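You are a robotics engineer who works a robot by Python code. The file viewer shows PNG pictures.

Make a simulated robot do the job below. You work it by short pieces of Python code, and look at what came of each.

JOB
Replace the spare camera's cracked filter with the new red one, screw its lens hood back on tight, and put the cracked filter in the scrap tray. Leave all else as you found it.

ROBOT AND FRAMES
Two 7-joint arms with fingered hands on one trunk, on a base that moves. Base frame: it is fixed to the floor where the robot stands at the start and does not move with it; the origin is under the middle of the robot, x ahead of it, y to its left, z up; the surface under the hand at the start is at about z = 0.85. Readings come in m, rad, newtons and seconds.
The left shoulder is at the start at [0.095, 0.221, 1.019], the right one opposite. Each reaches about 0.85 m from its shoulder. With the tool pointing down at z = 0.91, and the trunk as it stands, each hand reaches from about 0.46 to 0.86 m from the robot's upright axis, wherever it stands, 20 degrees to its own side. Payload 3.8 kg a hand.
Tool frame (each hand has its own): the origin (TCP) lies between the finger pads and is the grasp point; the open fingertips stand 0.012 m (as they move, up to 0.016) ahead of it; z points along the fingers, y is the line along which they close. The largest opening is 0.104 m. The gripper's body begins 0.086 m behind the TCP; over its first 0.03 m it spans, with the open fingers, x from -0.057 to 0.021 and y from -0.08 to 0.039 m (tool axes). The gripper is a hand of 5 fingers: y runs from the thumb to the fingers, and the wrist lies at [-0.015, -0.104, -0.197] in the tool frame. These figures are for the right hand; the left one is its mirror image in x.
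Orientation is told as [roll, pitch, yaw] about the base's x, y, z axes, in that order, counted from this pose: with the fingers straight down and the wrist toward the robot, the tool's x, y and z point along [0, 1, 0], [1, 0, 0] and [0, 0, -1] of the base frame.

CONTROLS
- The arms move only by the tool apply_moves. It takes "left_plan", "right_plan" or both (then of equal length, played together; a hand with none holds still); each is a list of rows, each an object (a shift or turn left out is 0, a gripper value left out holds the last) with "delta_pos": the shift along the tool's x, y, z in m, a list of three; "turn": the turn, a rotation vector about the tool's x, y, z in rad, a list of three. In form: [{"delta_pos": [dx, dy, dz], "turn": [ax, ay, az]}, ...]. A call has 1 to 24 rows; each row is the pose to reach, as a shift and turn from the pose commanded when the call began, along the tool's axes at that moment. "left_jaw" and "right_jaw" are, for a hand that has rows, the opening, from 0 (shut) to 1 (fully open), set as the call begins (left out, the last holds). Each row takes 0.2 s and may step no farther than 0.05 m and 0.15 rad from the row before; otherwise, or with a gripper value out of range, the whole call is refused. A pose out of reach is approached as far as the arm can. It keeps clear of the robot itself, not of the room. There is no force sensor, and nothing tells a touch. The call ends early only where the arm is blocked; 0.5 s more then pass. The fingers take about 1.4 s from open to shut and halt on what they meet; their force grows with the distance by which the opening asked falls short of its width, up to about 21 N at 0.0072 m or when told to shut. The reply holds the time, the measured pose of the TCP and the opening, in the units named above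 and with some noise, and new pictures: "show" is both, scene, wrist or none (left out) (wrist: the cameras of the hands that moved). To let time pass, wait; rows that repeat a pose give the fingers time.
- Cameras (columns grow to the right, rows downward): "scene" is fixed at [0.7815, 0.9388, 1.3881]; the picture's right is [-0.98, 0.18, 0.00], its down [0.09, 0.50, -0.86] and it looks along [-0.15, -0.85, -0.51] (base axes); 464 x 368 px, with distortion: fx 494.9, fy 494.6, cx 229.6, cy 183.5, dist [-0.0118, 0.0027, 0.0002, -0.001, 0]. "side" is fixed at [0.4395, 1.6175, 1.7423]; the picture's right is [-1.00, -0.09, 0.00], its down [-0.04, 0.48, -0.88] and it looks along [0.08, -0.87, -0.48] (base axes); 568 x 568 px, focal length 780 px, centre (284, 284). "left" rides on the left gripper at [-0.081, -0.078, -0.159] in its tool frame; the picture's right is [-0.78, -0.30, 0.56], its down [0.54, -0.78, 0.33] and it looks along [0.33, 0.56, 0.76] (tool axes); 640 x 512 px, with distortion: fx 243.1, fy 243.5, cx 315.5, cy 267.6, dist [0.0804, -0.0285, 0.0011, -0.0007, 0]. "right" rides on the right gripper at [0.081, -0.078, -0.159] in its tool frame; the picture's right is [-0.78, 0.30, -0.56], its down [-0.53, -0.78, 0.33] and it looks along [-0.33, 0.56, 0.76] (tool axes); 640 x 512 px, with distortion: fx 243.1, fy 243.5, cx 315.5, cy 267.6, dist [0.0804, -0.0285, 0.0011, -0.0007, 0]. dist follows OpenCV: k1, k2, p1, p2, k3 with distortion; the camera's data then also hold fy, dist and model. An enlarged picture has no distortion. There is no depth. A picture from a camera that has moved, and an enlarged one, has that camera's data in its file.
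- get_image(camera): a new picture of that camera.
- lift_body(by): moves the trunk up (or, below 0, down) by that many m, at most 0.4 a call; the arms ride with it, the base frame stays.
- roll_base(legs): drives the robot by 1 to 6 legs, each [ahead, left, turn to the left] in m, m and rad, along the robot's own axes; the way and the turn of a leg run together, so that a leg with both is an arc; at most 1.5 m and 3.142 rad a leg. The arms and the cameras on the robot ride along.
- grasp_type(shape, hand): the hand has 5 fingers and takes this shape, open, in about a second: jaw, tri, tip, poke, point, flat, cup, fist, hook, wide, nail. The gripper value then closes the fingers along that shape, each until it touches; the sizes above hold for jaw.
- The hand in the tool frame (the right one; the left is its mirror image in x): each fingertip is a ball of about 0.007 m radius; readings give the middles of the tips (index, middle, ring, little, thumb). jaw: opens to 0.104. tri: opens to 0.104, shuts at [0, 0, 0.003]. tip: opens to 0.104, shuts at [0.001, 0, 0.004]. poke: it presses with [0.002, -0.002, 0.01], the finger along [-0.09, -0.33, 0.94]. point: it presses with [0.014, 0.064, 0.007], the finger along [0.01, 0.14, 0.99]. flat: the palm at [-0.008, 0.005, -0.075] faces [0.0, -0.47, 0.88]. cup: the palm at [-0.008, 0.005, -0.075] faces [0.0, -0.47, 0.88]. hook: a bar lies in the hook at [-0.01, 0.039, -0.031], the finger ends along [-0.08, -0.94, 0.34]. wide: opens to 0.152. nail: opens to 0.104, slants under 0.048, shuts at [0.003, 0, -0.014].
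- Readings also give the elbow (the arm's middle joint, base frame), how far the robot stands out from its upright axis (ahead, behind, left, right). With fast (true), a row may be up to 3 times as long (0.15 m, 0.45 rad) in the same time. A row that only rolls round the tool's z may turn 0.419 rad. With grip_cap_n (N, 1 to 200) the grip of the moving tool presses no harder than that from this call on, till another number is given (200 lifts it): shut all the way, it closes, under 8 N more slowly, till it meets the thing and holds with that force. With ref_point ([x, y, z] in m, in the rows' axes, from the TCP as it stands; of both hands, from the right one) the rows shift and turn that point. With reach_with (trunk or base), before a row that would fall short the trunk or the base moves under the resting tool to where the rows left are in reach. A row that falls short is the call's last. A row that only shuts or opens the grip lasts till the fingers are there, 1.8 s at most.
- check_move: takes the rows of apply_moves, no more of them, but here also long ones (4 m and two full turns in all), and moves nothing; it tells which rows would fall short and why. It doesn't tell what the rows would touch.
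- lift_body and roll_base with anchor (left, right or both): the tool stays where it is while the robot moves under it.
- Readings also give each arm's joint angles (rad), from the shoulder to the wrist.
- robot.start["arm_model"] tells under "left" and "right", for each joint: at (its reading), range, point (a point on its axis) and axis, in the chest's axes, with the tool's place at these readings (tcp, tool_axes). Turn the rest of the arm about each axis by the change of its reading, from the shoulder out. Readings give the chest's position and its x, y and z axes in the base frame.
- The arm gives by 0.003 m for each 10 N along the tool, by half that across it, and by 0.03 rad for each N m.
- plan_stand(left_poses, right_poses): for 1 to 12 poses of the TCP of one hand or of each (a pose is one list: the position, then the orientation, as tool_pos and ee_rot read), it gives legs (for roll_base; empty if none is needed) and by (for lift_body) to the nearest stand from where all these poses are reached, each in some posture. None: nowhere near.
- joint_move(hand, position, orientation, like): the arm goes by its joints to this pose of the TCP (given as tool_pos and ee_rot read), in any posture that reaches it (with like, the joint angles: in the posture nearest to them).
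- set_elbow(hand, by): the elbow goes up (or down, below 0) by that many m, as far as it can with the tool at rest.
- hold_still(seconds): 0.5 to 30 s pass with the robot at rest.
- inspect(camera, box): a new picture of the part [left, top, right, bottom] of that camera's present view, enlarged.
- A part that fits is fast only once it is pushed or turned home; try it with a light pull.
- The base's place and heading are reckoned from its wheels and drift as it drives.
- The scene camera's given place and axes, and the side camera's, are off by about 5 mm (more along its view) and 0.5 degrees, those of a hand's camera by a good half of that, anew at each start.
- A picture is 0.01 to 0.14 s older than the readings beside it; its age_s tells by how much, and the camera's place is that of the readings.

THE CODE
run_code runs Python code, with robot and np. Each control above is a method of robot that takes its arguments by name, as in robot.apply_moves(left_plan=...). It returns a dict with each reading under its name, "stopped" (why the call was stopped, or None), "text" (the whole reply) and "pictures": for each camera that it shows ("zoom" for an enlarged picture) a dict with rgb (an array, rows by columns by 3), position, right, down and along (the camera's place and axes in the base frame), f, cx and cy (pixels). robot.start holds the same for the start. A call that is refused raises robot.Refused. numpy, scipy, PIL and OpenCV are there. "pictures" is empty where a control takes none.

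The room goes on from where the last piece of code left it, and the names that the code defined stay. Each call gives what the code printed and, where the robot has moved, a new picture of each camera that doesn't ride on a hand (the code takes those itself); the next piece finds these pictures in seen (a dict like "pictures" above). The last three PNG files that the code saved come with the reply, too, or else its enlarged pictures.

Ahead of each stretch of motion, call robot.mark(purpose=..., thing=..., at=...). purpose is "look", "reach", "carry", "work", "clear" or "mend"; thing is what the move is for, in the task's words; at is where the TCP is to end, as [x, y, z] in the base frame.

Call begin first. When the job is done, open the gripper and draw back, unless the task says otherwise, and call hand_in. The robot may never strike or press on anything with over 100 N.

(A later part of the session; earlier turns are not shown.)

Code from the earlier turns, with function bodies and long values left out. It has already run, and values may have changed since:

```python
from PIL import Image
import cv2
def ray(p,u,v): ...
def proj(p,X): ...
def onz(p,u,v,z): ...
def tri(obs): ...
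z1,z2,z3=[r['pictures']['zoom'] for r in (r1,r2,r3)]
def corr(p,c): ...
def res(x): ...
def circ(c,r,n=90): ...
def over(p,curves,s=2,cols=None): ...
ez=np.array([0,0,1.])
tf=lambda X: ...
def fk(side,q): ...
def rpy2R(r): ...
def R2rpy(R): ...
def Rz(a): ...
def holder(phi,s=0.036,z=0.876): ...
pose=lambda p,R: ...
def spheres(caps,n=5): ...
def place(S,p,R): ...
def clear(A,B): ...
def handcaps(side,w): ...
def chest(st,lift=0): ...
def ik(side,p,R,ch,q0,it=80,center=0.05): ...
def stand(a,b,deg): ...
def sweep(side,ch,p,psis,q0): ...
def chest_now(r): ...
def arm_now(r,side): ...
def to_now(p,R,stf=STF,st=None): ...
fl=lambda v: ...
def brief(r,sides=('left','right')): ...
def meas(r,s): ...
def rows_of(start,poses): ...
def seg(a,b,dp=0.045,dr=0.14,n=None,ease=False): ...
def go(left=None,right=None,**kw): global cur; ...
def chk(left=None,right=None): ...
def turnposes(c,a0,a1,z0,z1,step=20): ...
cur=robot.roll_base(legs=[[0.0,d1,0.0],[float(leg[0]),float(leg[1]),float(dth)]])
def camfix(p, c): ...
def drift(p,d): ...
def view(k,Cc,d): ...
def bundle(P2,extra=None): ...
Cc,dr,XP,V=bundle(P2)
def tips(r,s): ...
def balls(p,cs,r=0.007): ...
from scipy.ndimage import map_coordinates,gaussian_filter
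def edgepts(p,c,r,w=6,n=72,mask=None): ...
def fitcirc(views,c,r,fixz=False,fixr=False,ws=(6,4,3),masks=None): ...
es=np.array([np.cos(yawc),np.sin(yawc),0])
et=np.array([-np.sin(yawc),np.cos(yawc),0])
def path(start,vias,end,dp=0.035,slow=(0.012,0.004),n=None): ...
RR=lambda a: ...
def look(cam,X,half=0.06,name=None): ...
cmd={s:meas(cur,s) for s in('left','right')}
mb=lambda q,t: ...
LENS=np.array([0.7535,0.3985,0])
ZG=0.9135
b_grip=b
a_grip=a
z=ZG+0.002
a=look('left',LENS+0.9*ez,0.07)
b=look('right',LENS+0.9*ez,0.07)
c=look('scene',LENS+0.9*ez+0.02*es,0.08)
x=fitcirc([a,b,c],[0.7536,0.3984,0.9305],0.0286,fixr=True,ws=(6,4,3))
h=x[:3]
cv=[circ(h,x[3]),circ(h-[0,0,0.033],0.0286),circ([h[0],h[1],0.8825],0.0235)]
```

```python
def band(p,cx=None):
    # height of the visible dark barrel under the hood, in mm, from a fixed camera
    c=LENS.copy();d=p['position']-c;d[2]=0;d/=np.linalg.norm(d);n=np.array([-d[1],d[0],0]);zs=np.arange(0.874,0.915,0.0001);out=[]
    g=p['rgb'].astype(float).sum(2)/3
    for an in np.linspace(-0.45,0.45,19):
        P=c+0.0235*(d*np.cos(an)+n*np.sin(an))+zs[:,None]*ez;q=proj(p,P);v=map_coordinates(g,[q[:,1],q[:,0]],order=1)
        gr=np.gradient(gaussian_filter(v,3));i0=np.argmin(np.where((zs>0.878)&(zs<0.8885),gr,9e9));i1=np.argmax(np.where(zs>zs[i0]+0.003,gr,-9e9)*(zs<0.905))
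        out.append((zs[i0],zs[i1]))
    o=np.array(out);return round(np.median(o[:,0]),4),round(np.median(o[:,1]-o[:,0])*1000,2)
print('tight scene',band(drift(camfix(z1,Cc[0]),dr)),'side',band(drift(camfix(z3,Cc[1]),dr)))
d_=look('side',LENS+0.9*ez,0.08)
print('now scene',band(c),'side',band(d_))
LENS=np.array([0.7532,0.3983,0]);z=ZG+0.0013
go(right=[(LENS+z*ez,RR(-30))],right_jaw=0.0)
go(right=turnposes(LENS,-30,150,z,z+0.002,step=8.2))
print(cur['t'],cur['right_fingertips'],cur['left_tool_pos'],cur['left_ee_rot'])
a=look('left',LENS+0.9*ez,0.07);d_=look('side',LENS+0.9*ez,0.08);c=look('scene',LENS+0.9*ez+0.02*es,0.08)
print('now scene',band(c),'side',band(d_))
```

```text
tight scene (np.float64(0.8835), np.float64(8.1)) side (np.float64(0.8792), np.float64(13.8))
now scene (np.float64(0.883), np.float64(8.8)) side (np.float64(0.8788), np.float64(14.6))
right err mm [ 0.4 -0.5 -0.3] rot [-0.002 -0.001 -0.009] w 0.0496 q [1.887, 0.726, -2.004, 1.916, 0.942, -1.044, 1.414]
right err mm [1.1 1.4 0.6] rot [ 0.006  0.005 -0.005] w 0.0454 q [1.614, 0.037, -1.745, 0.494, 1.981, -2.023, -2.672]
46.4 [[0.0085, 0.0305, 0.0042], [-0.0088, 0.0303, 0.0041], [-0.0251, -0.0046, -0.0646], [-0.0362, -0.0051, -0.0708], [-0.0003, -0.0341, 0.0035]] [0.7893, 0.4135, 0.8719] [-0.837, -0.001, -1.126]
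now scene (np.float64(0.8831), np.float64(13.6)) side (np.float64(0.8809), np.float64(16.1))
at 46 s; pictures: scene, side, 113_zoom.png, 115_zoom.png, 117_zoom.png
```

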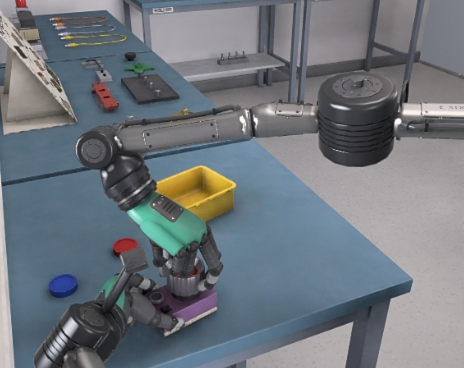

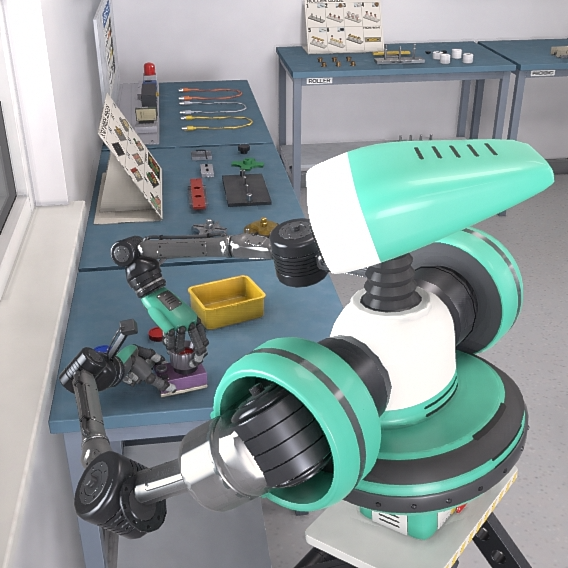

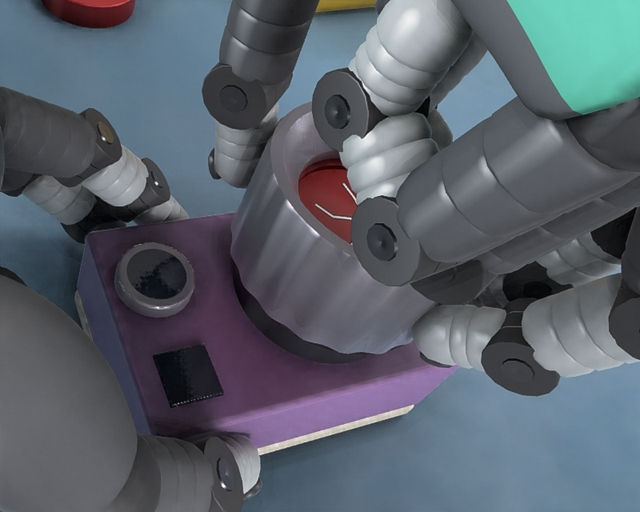

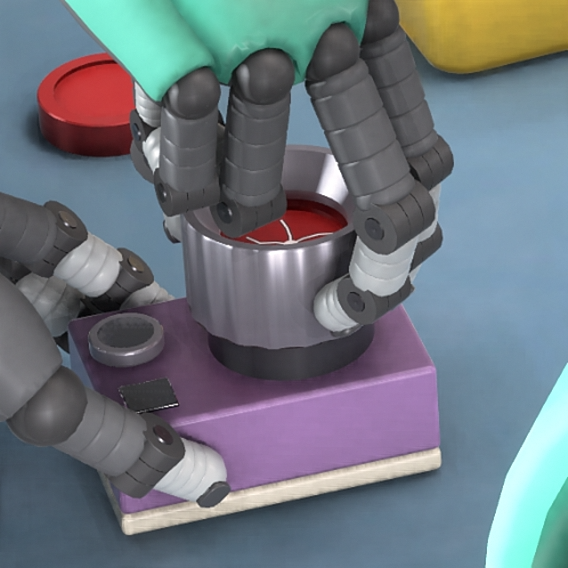

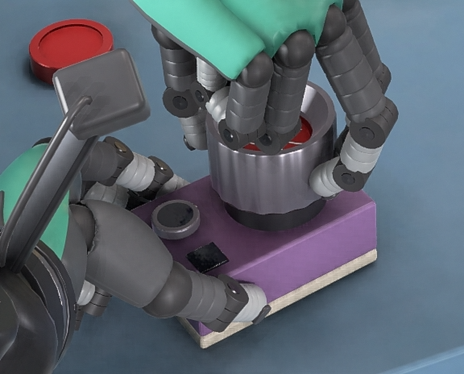

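```python
d_0=d_;c_0=c
p0,R0_=cmd['right']
go(right=[(p0+np.array([0,0.0015,0.003]),R0_)])
print(cur['t'],cur['right_fingertips'],cur['left_tool_pos'],cur['left_ee_rot'])
a=look('left',LENS+0.9*ez,0.07);d_=look('side',LENS+0.9*ez,0.08);c=look('scene',LENS+0.9*ez+0.02*es,0.08)
print('now scene',band(c),'side',band(d_))
```

```text
right err mm [-0.1  0.2 -2.5] rot [ 0.004  0.006 -0.005] w 0.0447 q [1.616, 0.04, -1.744, 0.504, 1.981, -2.021, -2.663]
47.1 [[0.0085, 0.0305, 0.0042], [-0.0092, 0.0289, 0.0041], [-0.0251, -0.0046, -0.0646], [-0.0362, -0.0051, -0.0708], [-0.0003, -0.0341, 0.0035]] [0.7896, 0.4133, 0.8723] [-0.837, -0.001, -1.126]
now scene (np.float64(0.8867), np.float64(10.4)) side (np.float64(0.8813), np.float64(16.3))
at 47 s; pictures: scene, side, 121_zoom.png, 123_zoom.png, 125_zoom.png
```

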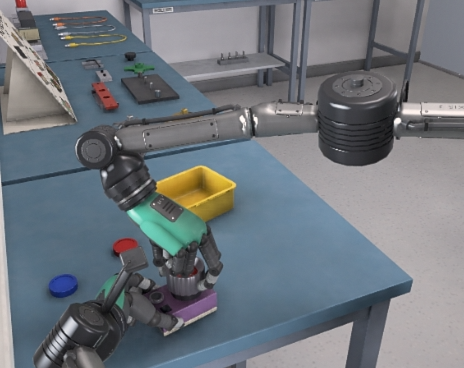

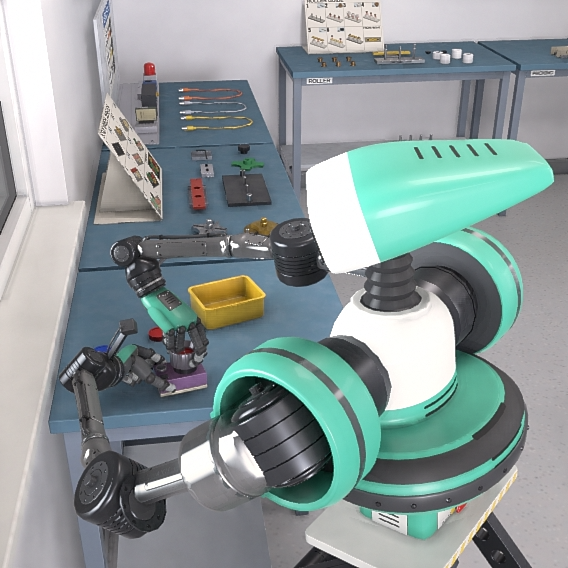

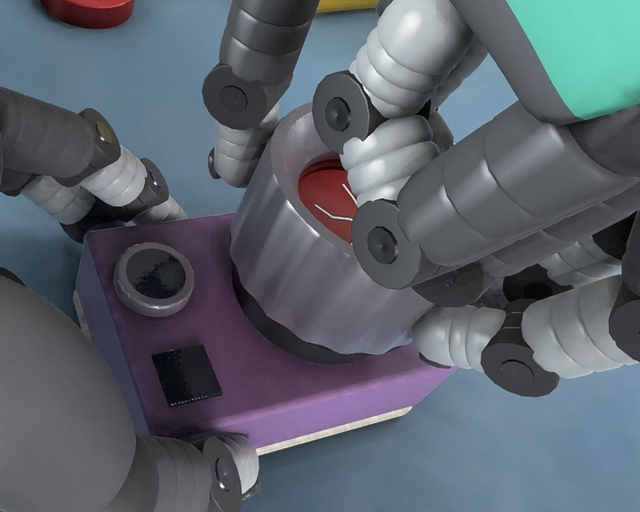

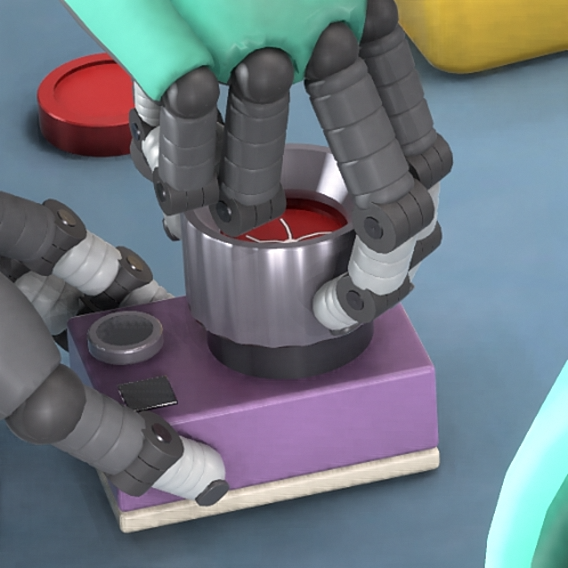

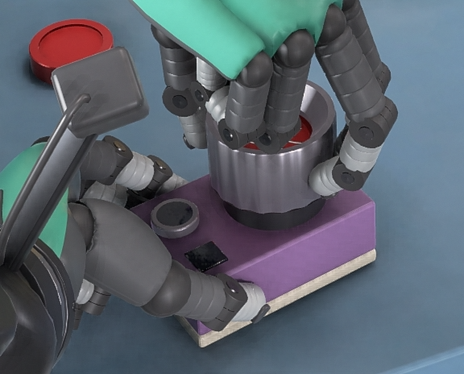

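```python
def feat_shift(p_ref,p_new,z=0.8828):
    # rigid motion of the body's top face between two left-camera views, by ECC on top views
    xs=np.arange(-0.036,0.06,0.0002);ys=np.arange(-0.034,0.034,0.0002)
    S_,T_=np.meshgrid(xs,ys);P=LENS0+S_[...,None]*es+T_[...,None]*et+z*ez
    def top(p):
        q=proj(p,P.reshape(-1,3));g=p['rgb'].astype(np.float32)
        return np.stack([map_coordinates(g[...,k],[q[:,1],q[:,0]],order=1).reshape(S_.shape) for k in range(3)],2)
    A,B=top(p_ref),top(p_new)
    return A,B
LENS0=np.array([0.7535,0.3985,0])
A_,B_=feat_shift(a_grip,a)
Image.fromarray(cv2.resize(np.r_[A_,B_].astype(np.uint8),None,fx=1.6,fy=1.6)).save('top.png')
pr_=[(78,234),(142,360),(192,349),(211,400),(159,412),(453,371)];pn_=[(88,229),(152,353),(204,344),(222,394),(170,407),(458,367)]
Pa=np.array([onz(a_grip,u,v,0.8828) for u,v in pr_]);Pb=np.array([onz(a,u,v,0.8828) for u,v in pn_]);print((Pb-Pa)*1000)
print('right',cur['right_tool_pos'],cur['right_ee_rot'])
b=look('right',LENS+0.9*ez,0.07)
x=fitcirc([b],[0.7532,0.3995,0.9312],0.0286,fixr=True,fixz=True,ws=(8,6,4,3));Image.fromarray(over(b,[circ(x[:3],x[3])])).save('ob.png')
x=fitcirc([b_grip],[0.7535,0.3985,0.9283],0.0286,fixr=True,fixz=True,ws=(8,6,4,3))
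```

```text
[[-3.0247 -2.9922  0.    ]
 [-3.041  -3.2506  0.    ]
 [-3.7687 -2.9521  0.    ]
 [-3.4844 -3.021   0.    ]
 [-3.3776 -2.6337  0.    ]
 [-2.4246 -2.5927  0.    ]]
right [0.7531, 0.4, 0.9173] [-0.001, -0.007, 2.613]
circle [0.7552 0.3993 0.9312 0.0286] n 34 med mm 0.21
circle [0.7533 0.3979 0.9283 0.0286] n 51 med mm 0.12
at 47 s; pictures: top.png, ob.png
```

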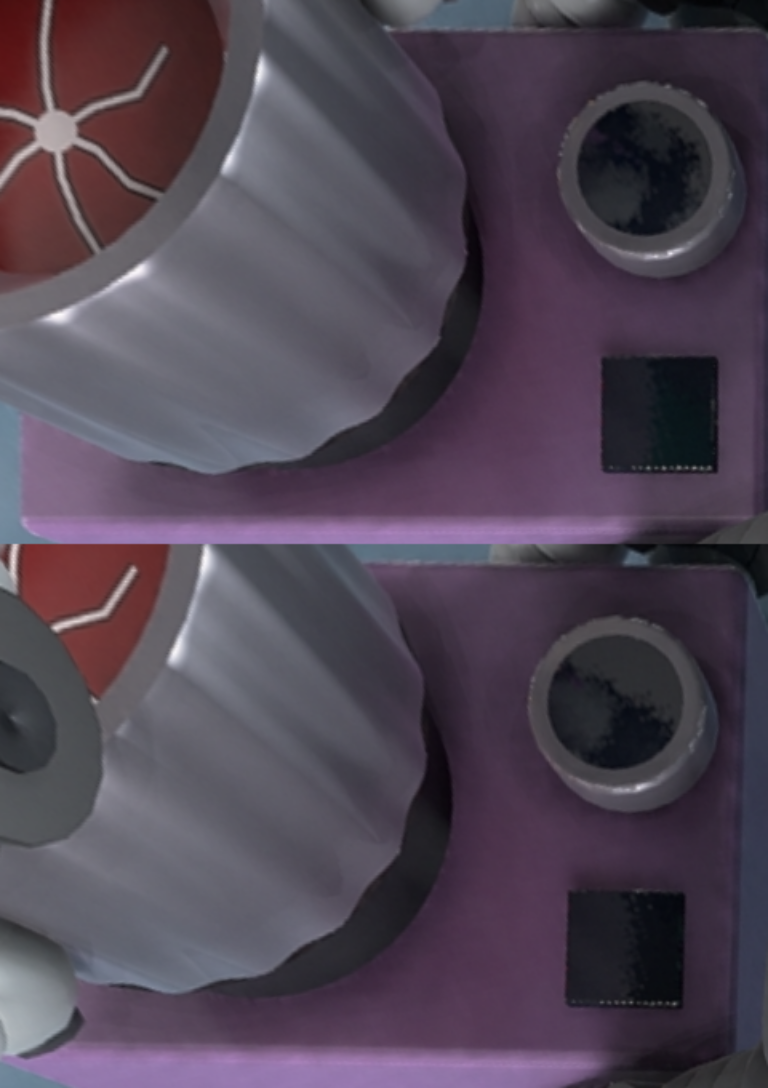

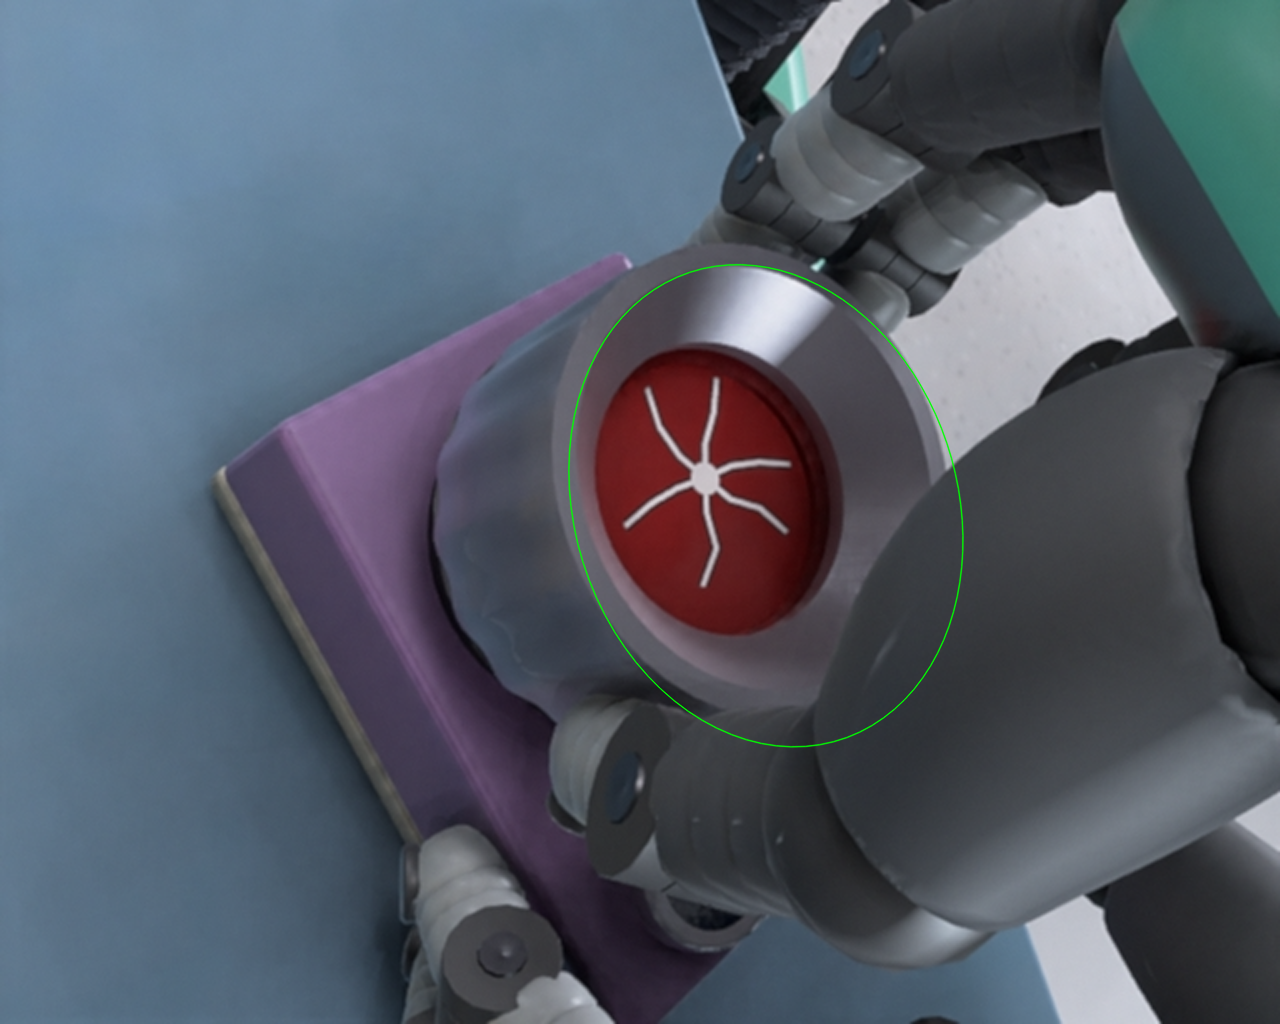

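```python
z=ZG+0.0023
go(right=[(LENS+z*ez+[0,0.001,0],RR(150))]*2+turnposes(LENS,150,-30,z,z,step=17),right_jaw=0.72)
print(cur['t'],cur['left_tool_pos'],cur['left_ee_rot'])
a=look('left',LENS+0.9*ez,0.07);b=look('right',LENS+0.9*ez,0.07);c=look('scene',LENS+0.9*ez+0.02*es,0.08);d_=look('side',LENS+0.9*ez,0.08)
print('scene',band(c),'side',band(d_))
x=fitcirc([a,b],[0.7522,0.3984,0.9305],0.0286,fixr=True,ws=(6,4,3))
h=x[:3];cv=[circ(h,x[3]),circ(h-[0,0,0.033],0.0286),circ([h[0],h[1],0.8825],0.0235)]
for n,p in(('oa',a),('ob',b)):Image.fromarray(over(p,cv,1)).save(n+'.png')
```

```text
right err mm [1.9 0.3 0.6] rot [-0.001 -0.008 -0.013] w 0.0765 q [1.869, 0.737, -1.977, 1.923, 0.93, -1.056, 1.41]
50.2 [0.7891, 0.4168, 0.8722] [-0.836, 0.004, -1.132]
scene (np.float64(0.8827), np.float64(9.7)) side (np.float64(0.879), np.float64(15.3))
circle [0.7529 0.3983 0.9299 0.0286] n 84 med mm 0.07
at 50 s; pictures: scene, side, oa.png, ob.png
```

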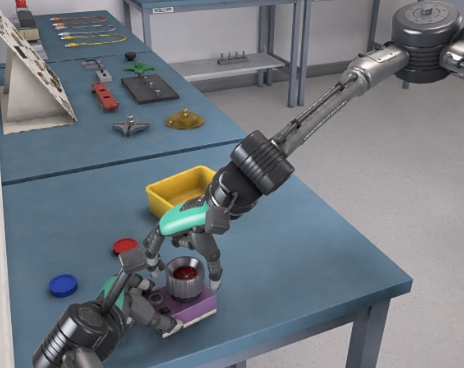

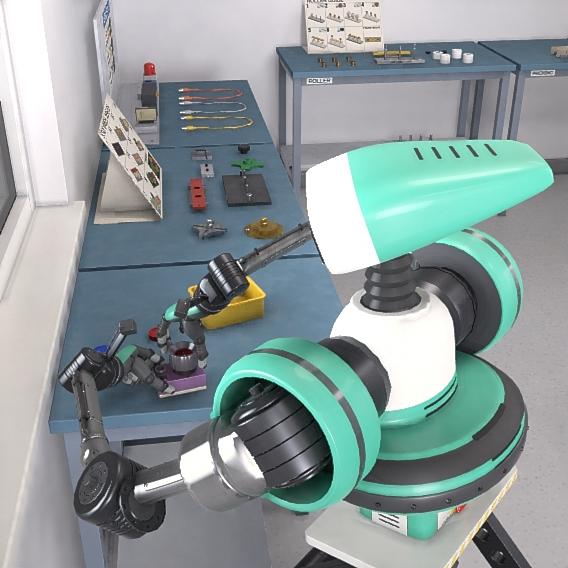

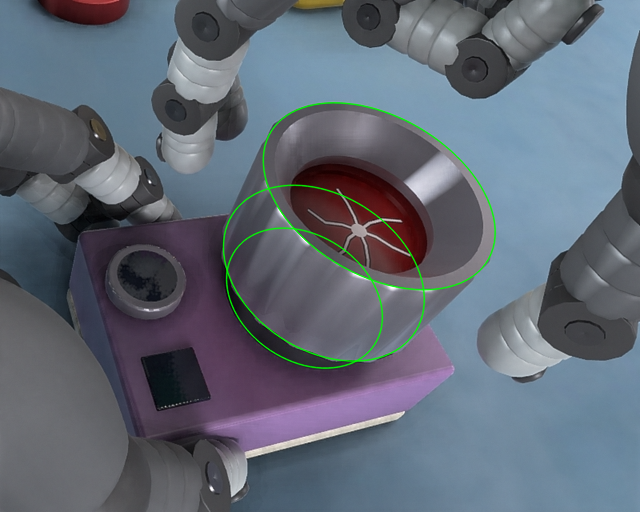

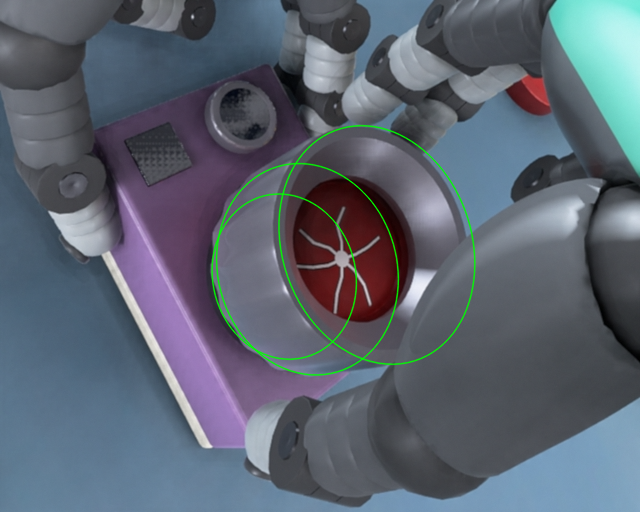

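```python
LENS=np.array([0.7530,0.3986,0])
def stroke_off(z):
    go(right=[(LENS+z*ez,RR(-30))],right_jaw=0.0)
    print(cur['right_fingertips'])
    pl=turnposes(LENS,-30,150,z,z+0.0008,step=8.2)
    pl=[(p+ez*0.002*max(0,i-len(pl)+4)/3,R) for i,(p,R) in enumerate(pl)]
    go(right=pl)
    print(cur['t'],cur['right_fingertips'],cur['left_tool_pos'],cur['left_ee_rot'])
    global a,c,d_
    a=look('left',LENS+0.9*ez,0.07);d_=look('side',LENS+0.9*ez,0.08);c=look('scene',LENS+0.9*ez+0.02*es,0.08)
    print('scene',band(c),'side',band(d_))
stroke_off(ZG+0.0016)
```

```text
right err mm [ 1.2 -1.1  0.2] rot [-0.003 -0.002 -0.009] w 0.0505 q [1.866, 0.733, -1.979, 1.918, 0.93, -1.056, 1.405]
[[0.0089, 0.0316, 0.004], [-0.0091, 0.031, 0.0045], [-0.025, -0.0073, -0.0573], [-0.0356, -0.0082, -0.063], [-0.0006, -0.0348, 0.0033]]
right err mm [ 0.4 -1.  -1.3] rot [ 0.004  0.003 -0.009] w 0.0458 q [1.613, 0.047, -1.737, 0.511, 1.974, -2.018, -2.662]
56.5 [[0.0086, 0.0306, 0.0039], [-0.0098, 0.0296, 0.0038], [-0.025, -0.0037, -0.0657], [-0.0368, -0.0054, -0.0709], [-0.0017, -0.0342, 0.003]] [0.7892, 0.4158, 0.8714] [-0.836, -0.001, -1.126]
scene (np.float64(0.88), np.float64(16.2)) side (np.float64(0.881), np.float64(16.6))
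at 56 s; pictures: scene, side, 142_zoom.png, 144_zoom.png, 146_zoom.png
```

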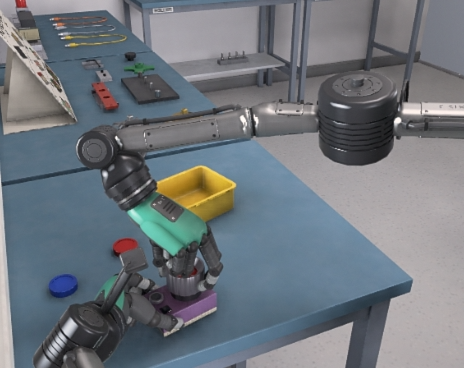

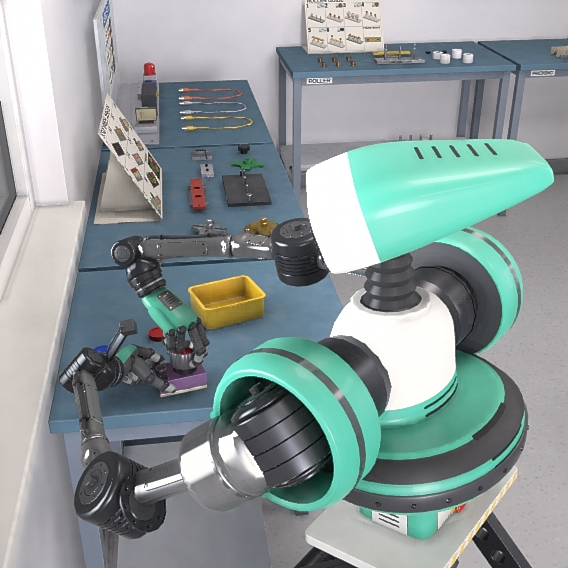

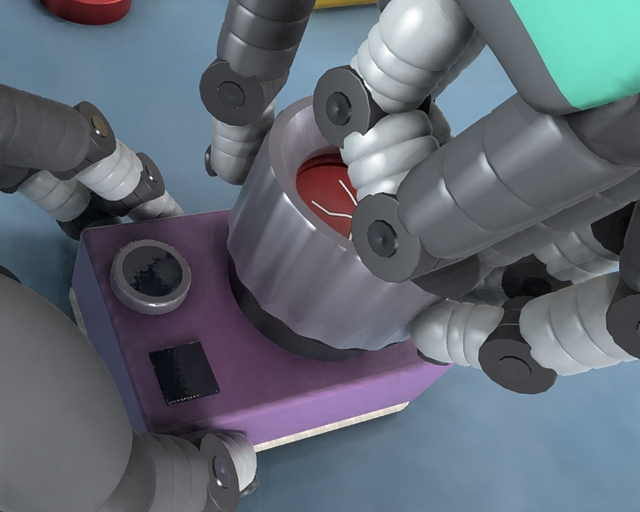

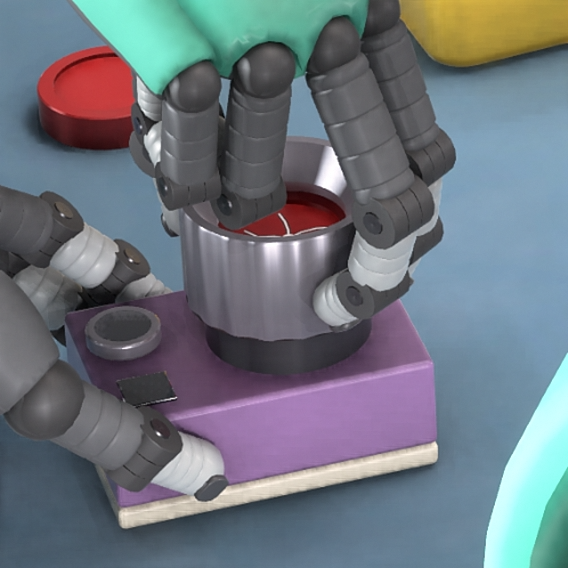

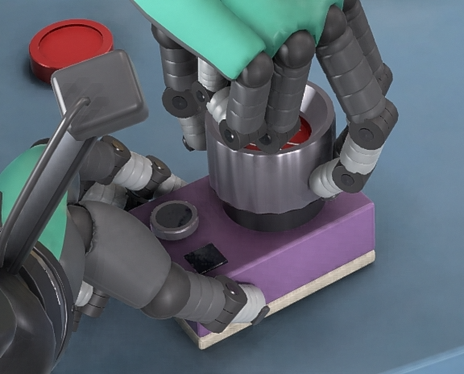

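```python
def back(z,a0=150,a1=-30):
    go(right=[(LENS+z*ez,RR(a0))]*2+turnposes(LENS,a0,a1,z,z,step=17),right_jaw=0.72)
z=ZG+0.0024
back(z)
a=look('left',LENS+0.9*ez,0.07);c=look('scene',LENS+0.9*ez+0.02*es,0.08);d_=look('side',LENS+0.9*ez,0.08)
print('scene',band(c),'side',band(d_))
x=fitcirc([a],[0.7529,0.3983,0.9307],0.0286,fixr=True,fixz=True,ws=(6,4,3))
if np.linalg.norm(x[:2]-LENS[:2])<0.002: stroke_off(z)
```

```text
right err mm [1.  0.  0.6] rot [ 0.001 -0.003 -0.011] w 0.0749 q [1.862, 0.742, -1.962, 1.923, 0.934, -1.065, 1.4]
scene (np.float64(0.8831), np.float64(10.4)) side (np.float64(0.8792), np.float64(16.1))
circle [0.7527 0.3981 0.9307 0.0286] n 67 med mm 0.11
right err mm [ 0.7 -1.1  1. ] rot [-0.002 -0.001 -0.01 ] w 0.0496 q [1.862, 0.74, -1.962, 1.922, 0.937, -1.066, 1.395]
[[0.0088, 0.0321, 0.0042], [-0.0086, 0.0311, 0.0041], [-0.0248, -0.0066, -0.0581], [-0.0355, -0.0081, -0.0649], [0.0001, -0.034, 0.0033]]
right err mm [-0.1  1.7 -1.6] rot [ 0.005  0.001 -0.007] w 0.0457 q [1.604, 0.045, -1.703, 0.508, 1.943, -2.026, -2.662]
66.1 [[0.0088, 0.0321, 0.0042], [-0.0086, 0.0298, 0.0034], [-0.0249, -0.0038, -0.0658], [-0.0373, -0.0064, -0.0699], [0.0006, -0.0339, 0.0026]] [0.7874, 0.4142, 0.873] [-0.839, -0.001, -1.129]
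scene (np.float64(0.8815), np.float64(16.0)) side (np.float64(0.8808), np.float64(17.4))
at 66 s; pictures: scene, side, 158_zoom.png, 160_zoom.png, 162_zoom.png
```

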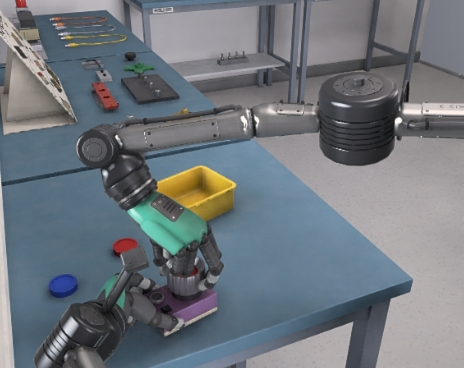

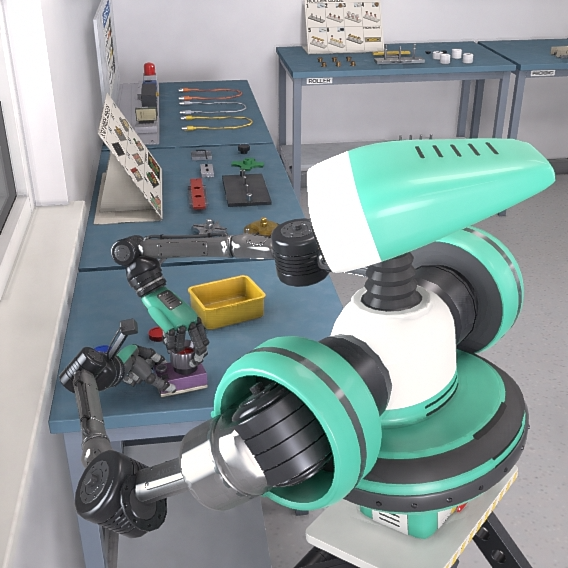

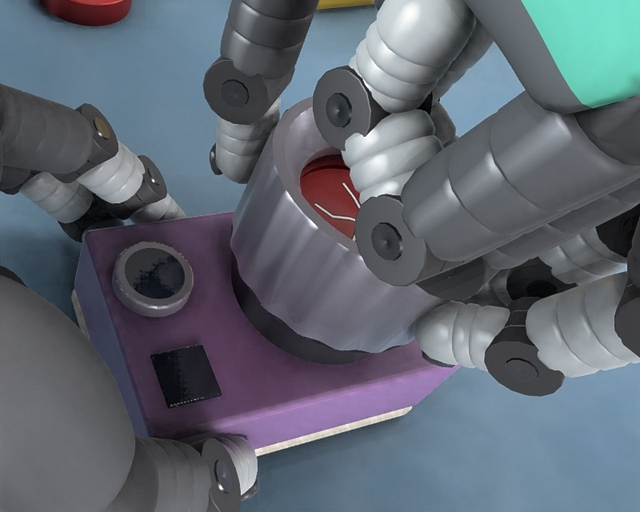

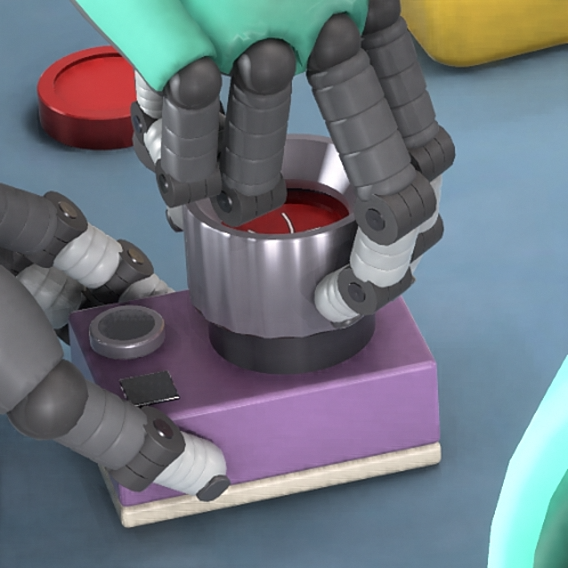

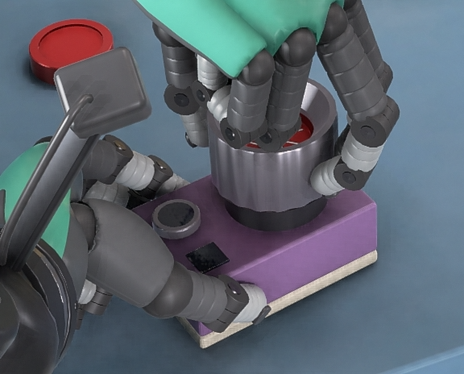

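```python
z=ZG+0.0031
back(z)
a=look('left',LENS+0.9*ez,0.07);c=look('scene',LENS+0.9*ez+0.02*es,0.08);d_=look('side',LENS+0.9*ez,0.08)
print('scene',band(c),'side',band(d_))
x=fitcirc([a],[0.7529,0.3983,0.9314],0.0286,fixr=True,fixz=True,ws=(6,4,3))
if np.linalg.norm(x[:2]-LENS[:2])<0.002: stroke_off(z)
```

```text
right err mm [1.5 0.  0.2] rot [-0.003 -0.007 -0.008] w 0.0761 q [1.829, 0.742, -1.943, 1.915, 0.915, -1.07, 1.393]
scene (np.float64(0.8826), np.float64(11.4)) side (np.float64(0.8789), np.float64(16.7))
circle [0.7522 0.3979 0.9314 0.0286] n 65 med mm 0.15
right err mm [ 0.8 -0.1  0.1] rot [-0.003 -0.002 -0.006] w 0.0491 q [1.829, 0.74, -1.943, 1.913, 0.918, -1.072, 1.388]
[[0.0091, 0.0323, 0.0035], [-0.0092, 0.0299, 0.0042], [-0.0251, -0.007, -0.0583], [-0.0364, -0.0078, -0.0639], [-0.0002, -0.0341, 0.0028]]
right err mm [ 0.6  1.1 -0.1] rot [0.006 0.005 0.001] w 0.0454 q [1.611, 0.038, -1.719, 0.497, 1.955, -2.032, -2.672]
75.6 [[0.0077, 0.0312, 0.0037], [-0.0092, 0.0299, 0.0042], [-0.0253, -0.0039, -0.064], [-0.0371, -0.0051, -0.0701], [-0.0002, -0.0341, 0.0028]] [0.7895, 0.4149, 0.8728] [-0.836, 0.0, -1.126]
scene (np.float64(0.8807), np.float64(18.0)) side (np.float64(0.8817), np.float64(17.9))
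at 76 s; pictures: scene, side, 174_zoom.png, 176_zoom.png, 178_zoom.png
```

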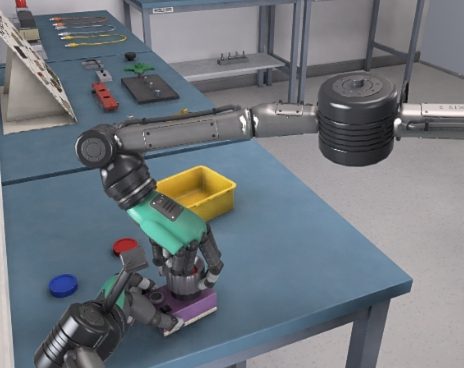

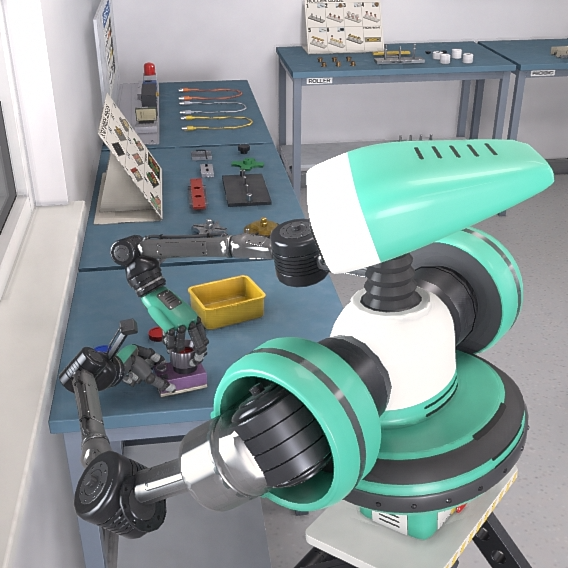

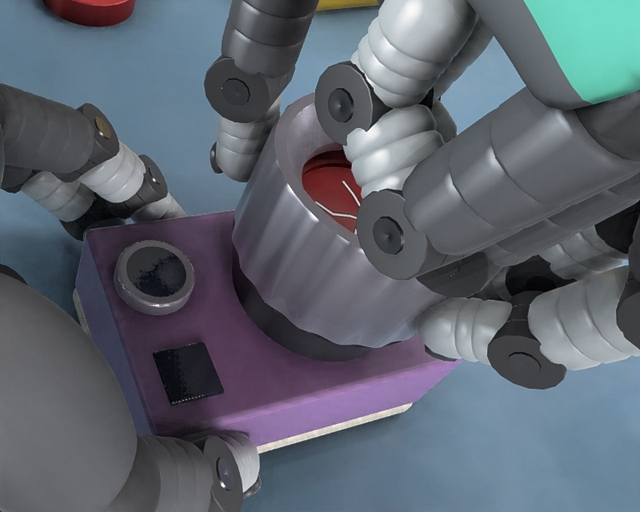

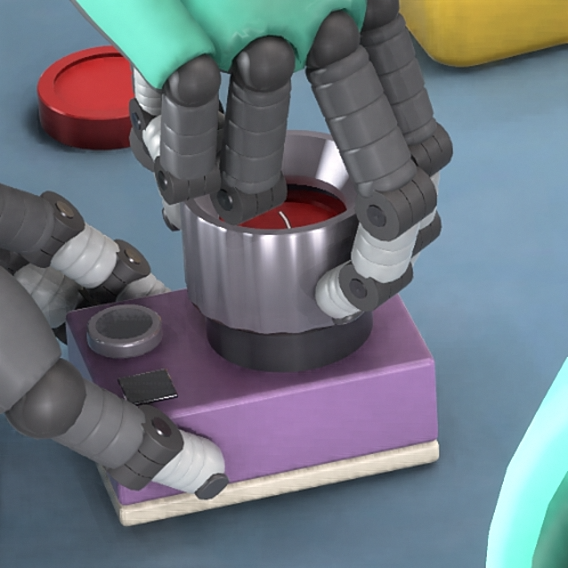

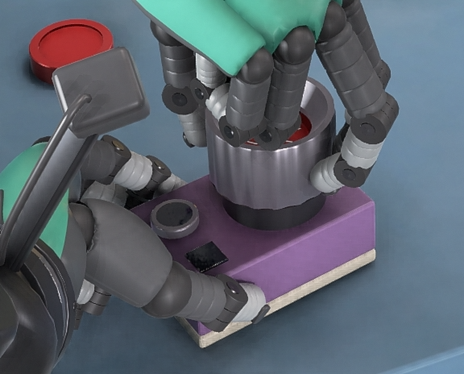

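```python
z=ZG+0.0039
LENSV=LENS.copy()
LENS=np.array([0.7527,0.4003,0])
back(z)
a=look('left',LENSV+0.9*ez,0.07);c=look('scene',LENSV+0.9*ez+0.02*es,0.08);d_=look('side',LENSV+0.9*ez,0.08)
_band=band
def band(p):
    global LENS
    keep=LENS;LENS=LENSV
    try:return _band(p)
    finally:LENS=keep
print('scene',band(c),'side',band(d_))
x=fitcirc([a],[0.7525,0.3981,0.9322],0.0286,fixr=True,fixz=True,ws=(6,4,3))
if np.linalg.norm(x[:2]-LENSV[:2])<0.002: stroke_off(z)
```

```text
right err mm [ 1.   1.1 -0.1] rot [-0.002 -0.005 -0.008] w 0.0766 q [1.836, 0.744, -1.936, 1.927, 0.923, -1.082, 1.391]
scene (np.float64(0.8829), np.float64(11.8)) side (np.float64(0.8788), np.float64(17.4))
circle [0.7538 0.3986 0.9322 0.0286] n 70 med mm 0.06
right err mm [ 1.1 -0.1  0.3] rot [-0.004  0.001 -0.007] w 0.0474 q [1.836, 0.742, -1.934, 1.923, 0.925, -1.086, 1.386]
[[0.0092, 0.0321, 0.0034], [-0.0085, 0.032, 0.0037], [-0.0256, -0.0069, -0.0602], [-0.0361, -0.007, -0.0659], [-0.0006, -0.0338, 0.0033]]
right err mm [ 1.8 -0.1 -2.1] rot [ 0.003  0.002 -0.002] w 0.0453 q [1.62, 0.054, -1.73, 0.529, 1.972, -2.021, -2.653]
85.5 [[0.0094, 0.0308, 0.0036], [-0.008, 0.0314, 0.0033], [-0.0254, -0.0046, -0.0657], [-0.0369, -0.0057, -0.0702], [-0.0006, -0.0338, 0.0033]] [0.7893, 0.4166, 0.8718] [-0.839, -0.001, -1.13]
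scene (np.float64(0.8843), np.float64(13.0)) side (np.float64(0.8798), np.float64(18.3))
at 85 s; pictures: scene, side, 190_zoom.png, 192_zoom.png, 194_zoom.png
```

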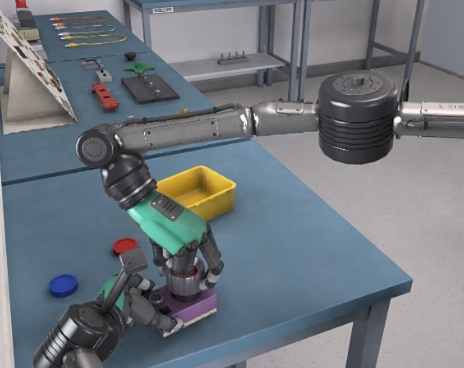

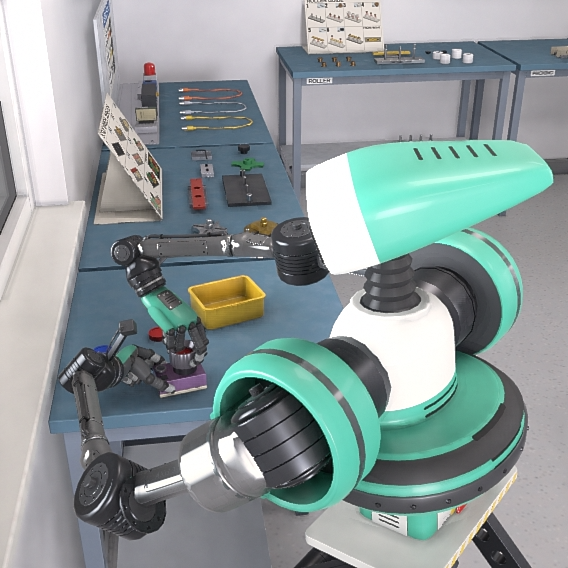

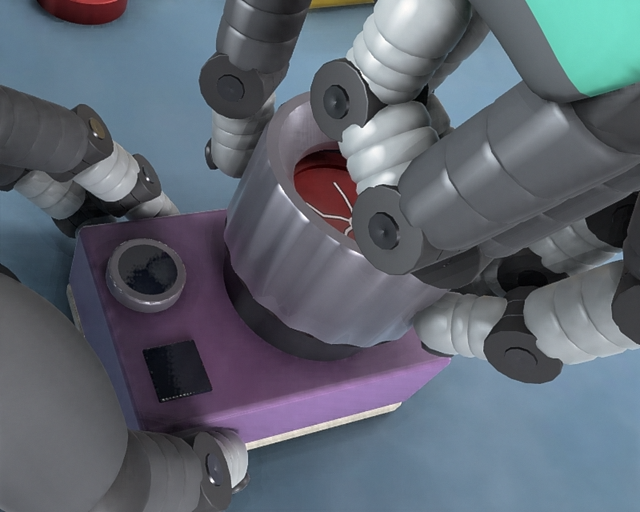

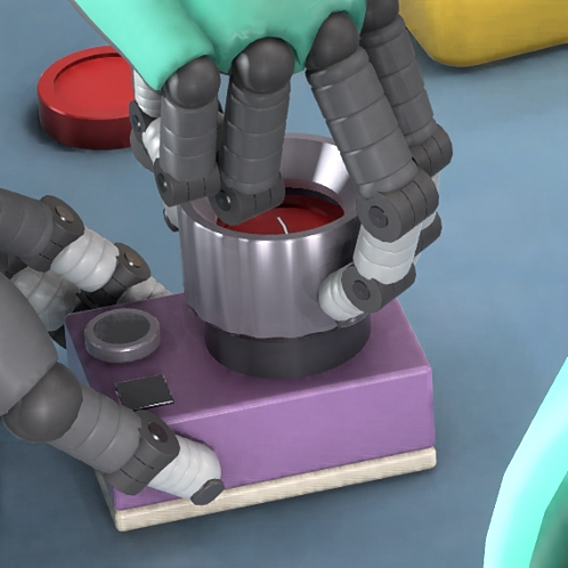

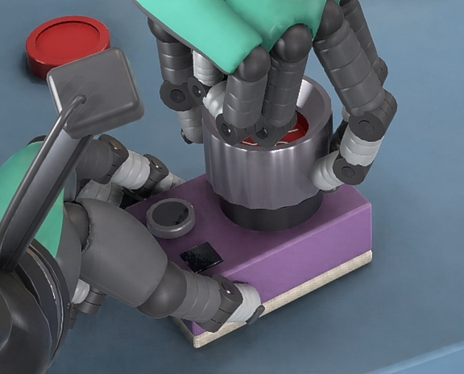

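```python
p0,R0_=cmd['right']
go(right=[(p0+np.array([-0.0005,0,0.003]),R0_)])
print(cur['t'],cur['left_tool_pos'],cur['left_ee_rot'])
a=look('left',LENSV+0.9*ez,0.07);d_=look('side',LENSV+0.9*ez,0.08);c=look('scene',LENSV+0.9*ez+0.02*es,0.08)
print('now scene',band(c),'side',band(d_))
```

```text
right err mm [ 1.   0.1 -4. ] rot [ 0.001  0.002 -0.007] w 0.0447 q [1.623, 0.066, -1.726, 0.552, 1.974, -2.019, -2.639]
86.0 [0.7894, 0.4151, 0.8723] [-0.839, -0.001, -1.131]
now scene (np.float64(0.8858), np.float64(13.1)) side (np.float64(0.8808), np.float64(18.5))
at 86 s; pictures: scene, side, 198_zoom.png, 200_zoom.png, 202_zoom.png
```

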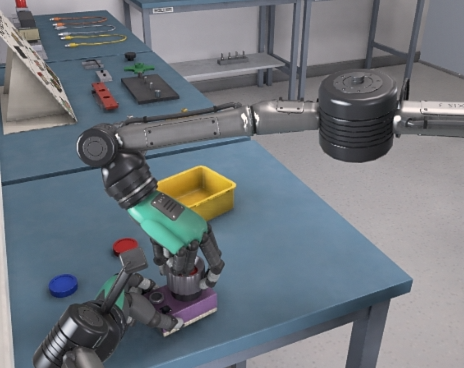

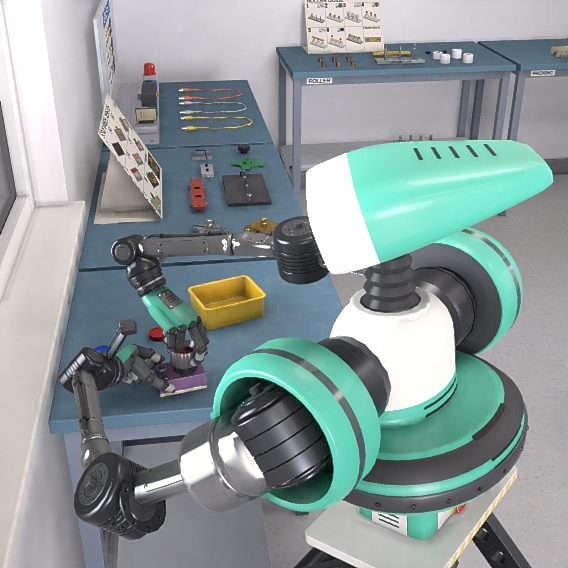

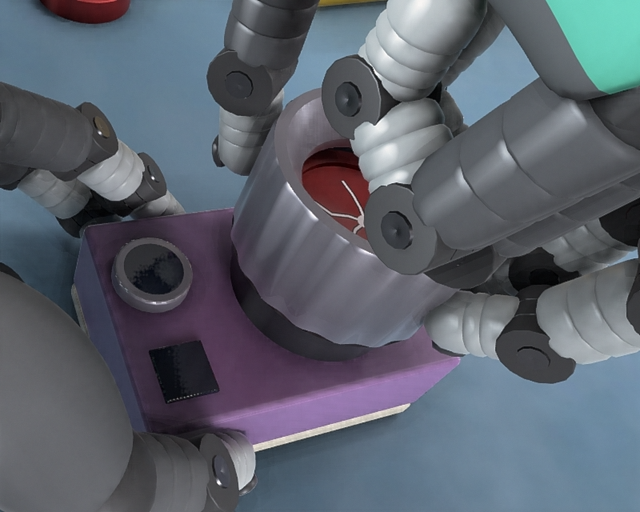

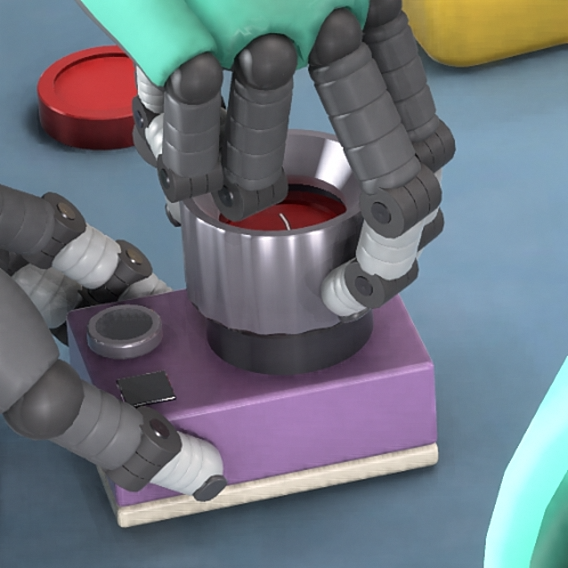

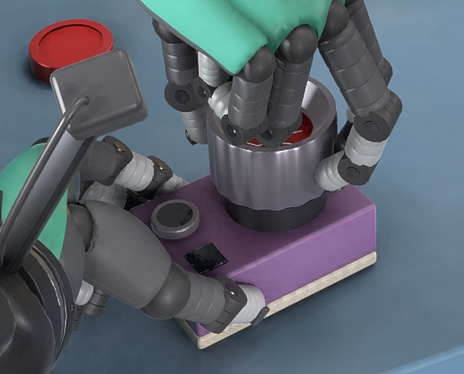

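```python
def cycle(z,zt):
    global a,c,d_
    back(z)
    a=look('left',LENSV+0.9*ez,0.07);c=look('scene',LENSV+0.9*ez+0.02*es,0.08);d_=look('side',LENSV+0.9*ez,0.08)
    print('released: scene',band(c),'side',band(d_))
    x=fitcirc([a],[0.753,0.3983,zt],0.0286,fixr=True,fixz=True,ws=(6,4,3))
    if np.linalg.norm(x[:2]-LENSV[:2])<0.002: stroke_off(z)
cycle(ZG+0.0046,0.9329)
```

```text
right err mm [-0.3  0.9  0.2] rot [-0.002 -0.006 -0.005] w 0.0749 q [1.805, 0.752, -1.909, 1.922, 0.911, -1.087, 1.374]
released: scene (np.float64(0.8831), np.float64(12.7)) side (np.float64(0.879), np.float64(18.1))
circle [0.7526 0.3998 0.9329 0.0286] n 67 med mm 0.12
right err mm [0.1 0.  1.1] rot [-0.003  0.001 -0.001] w 0.05 q [1.803, 0.747, -1.908, 1.916, 0.916, -1.089, 1.368]
[[0.0087, 0.033, 0.0047], [-0.0092, 0.0324, 0.0042], [-0.0249, -0.0066, -0.0581], [-0.0362, -0.0079, -0.0635], [-0.0001, -0.0328, 0.0027]]
right err mm [-0.6 -0.2  0.5] rot [-0.002  0.003 -0.003] w 0.0451 q [1.614, 0.052, -1.714, 0.527, 1.955, -2.026, -2.651]
95.5 [[0.0091, 0.0306, 0.0041], [-0.0089, 0.0312, 0.004], [-0.0249, -0.0045, -0.066], [-0.0364, -0.0059, -0.0705], [0.0003, -0.0327, 0.0031]] [0.7898, 0.415, 0.8718] [-0.837, 0.002, -1.129]
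scene (np.float64(0.8831), np.float64(16.0)) side (np.float64(0.8791), np.float64(20.8))
at 95 s; pictures: scene, side, 214_zoom.png, 216_zoom.png, 218_zoom.png
```

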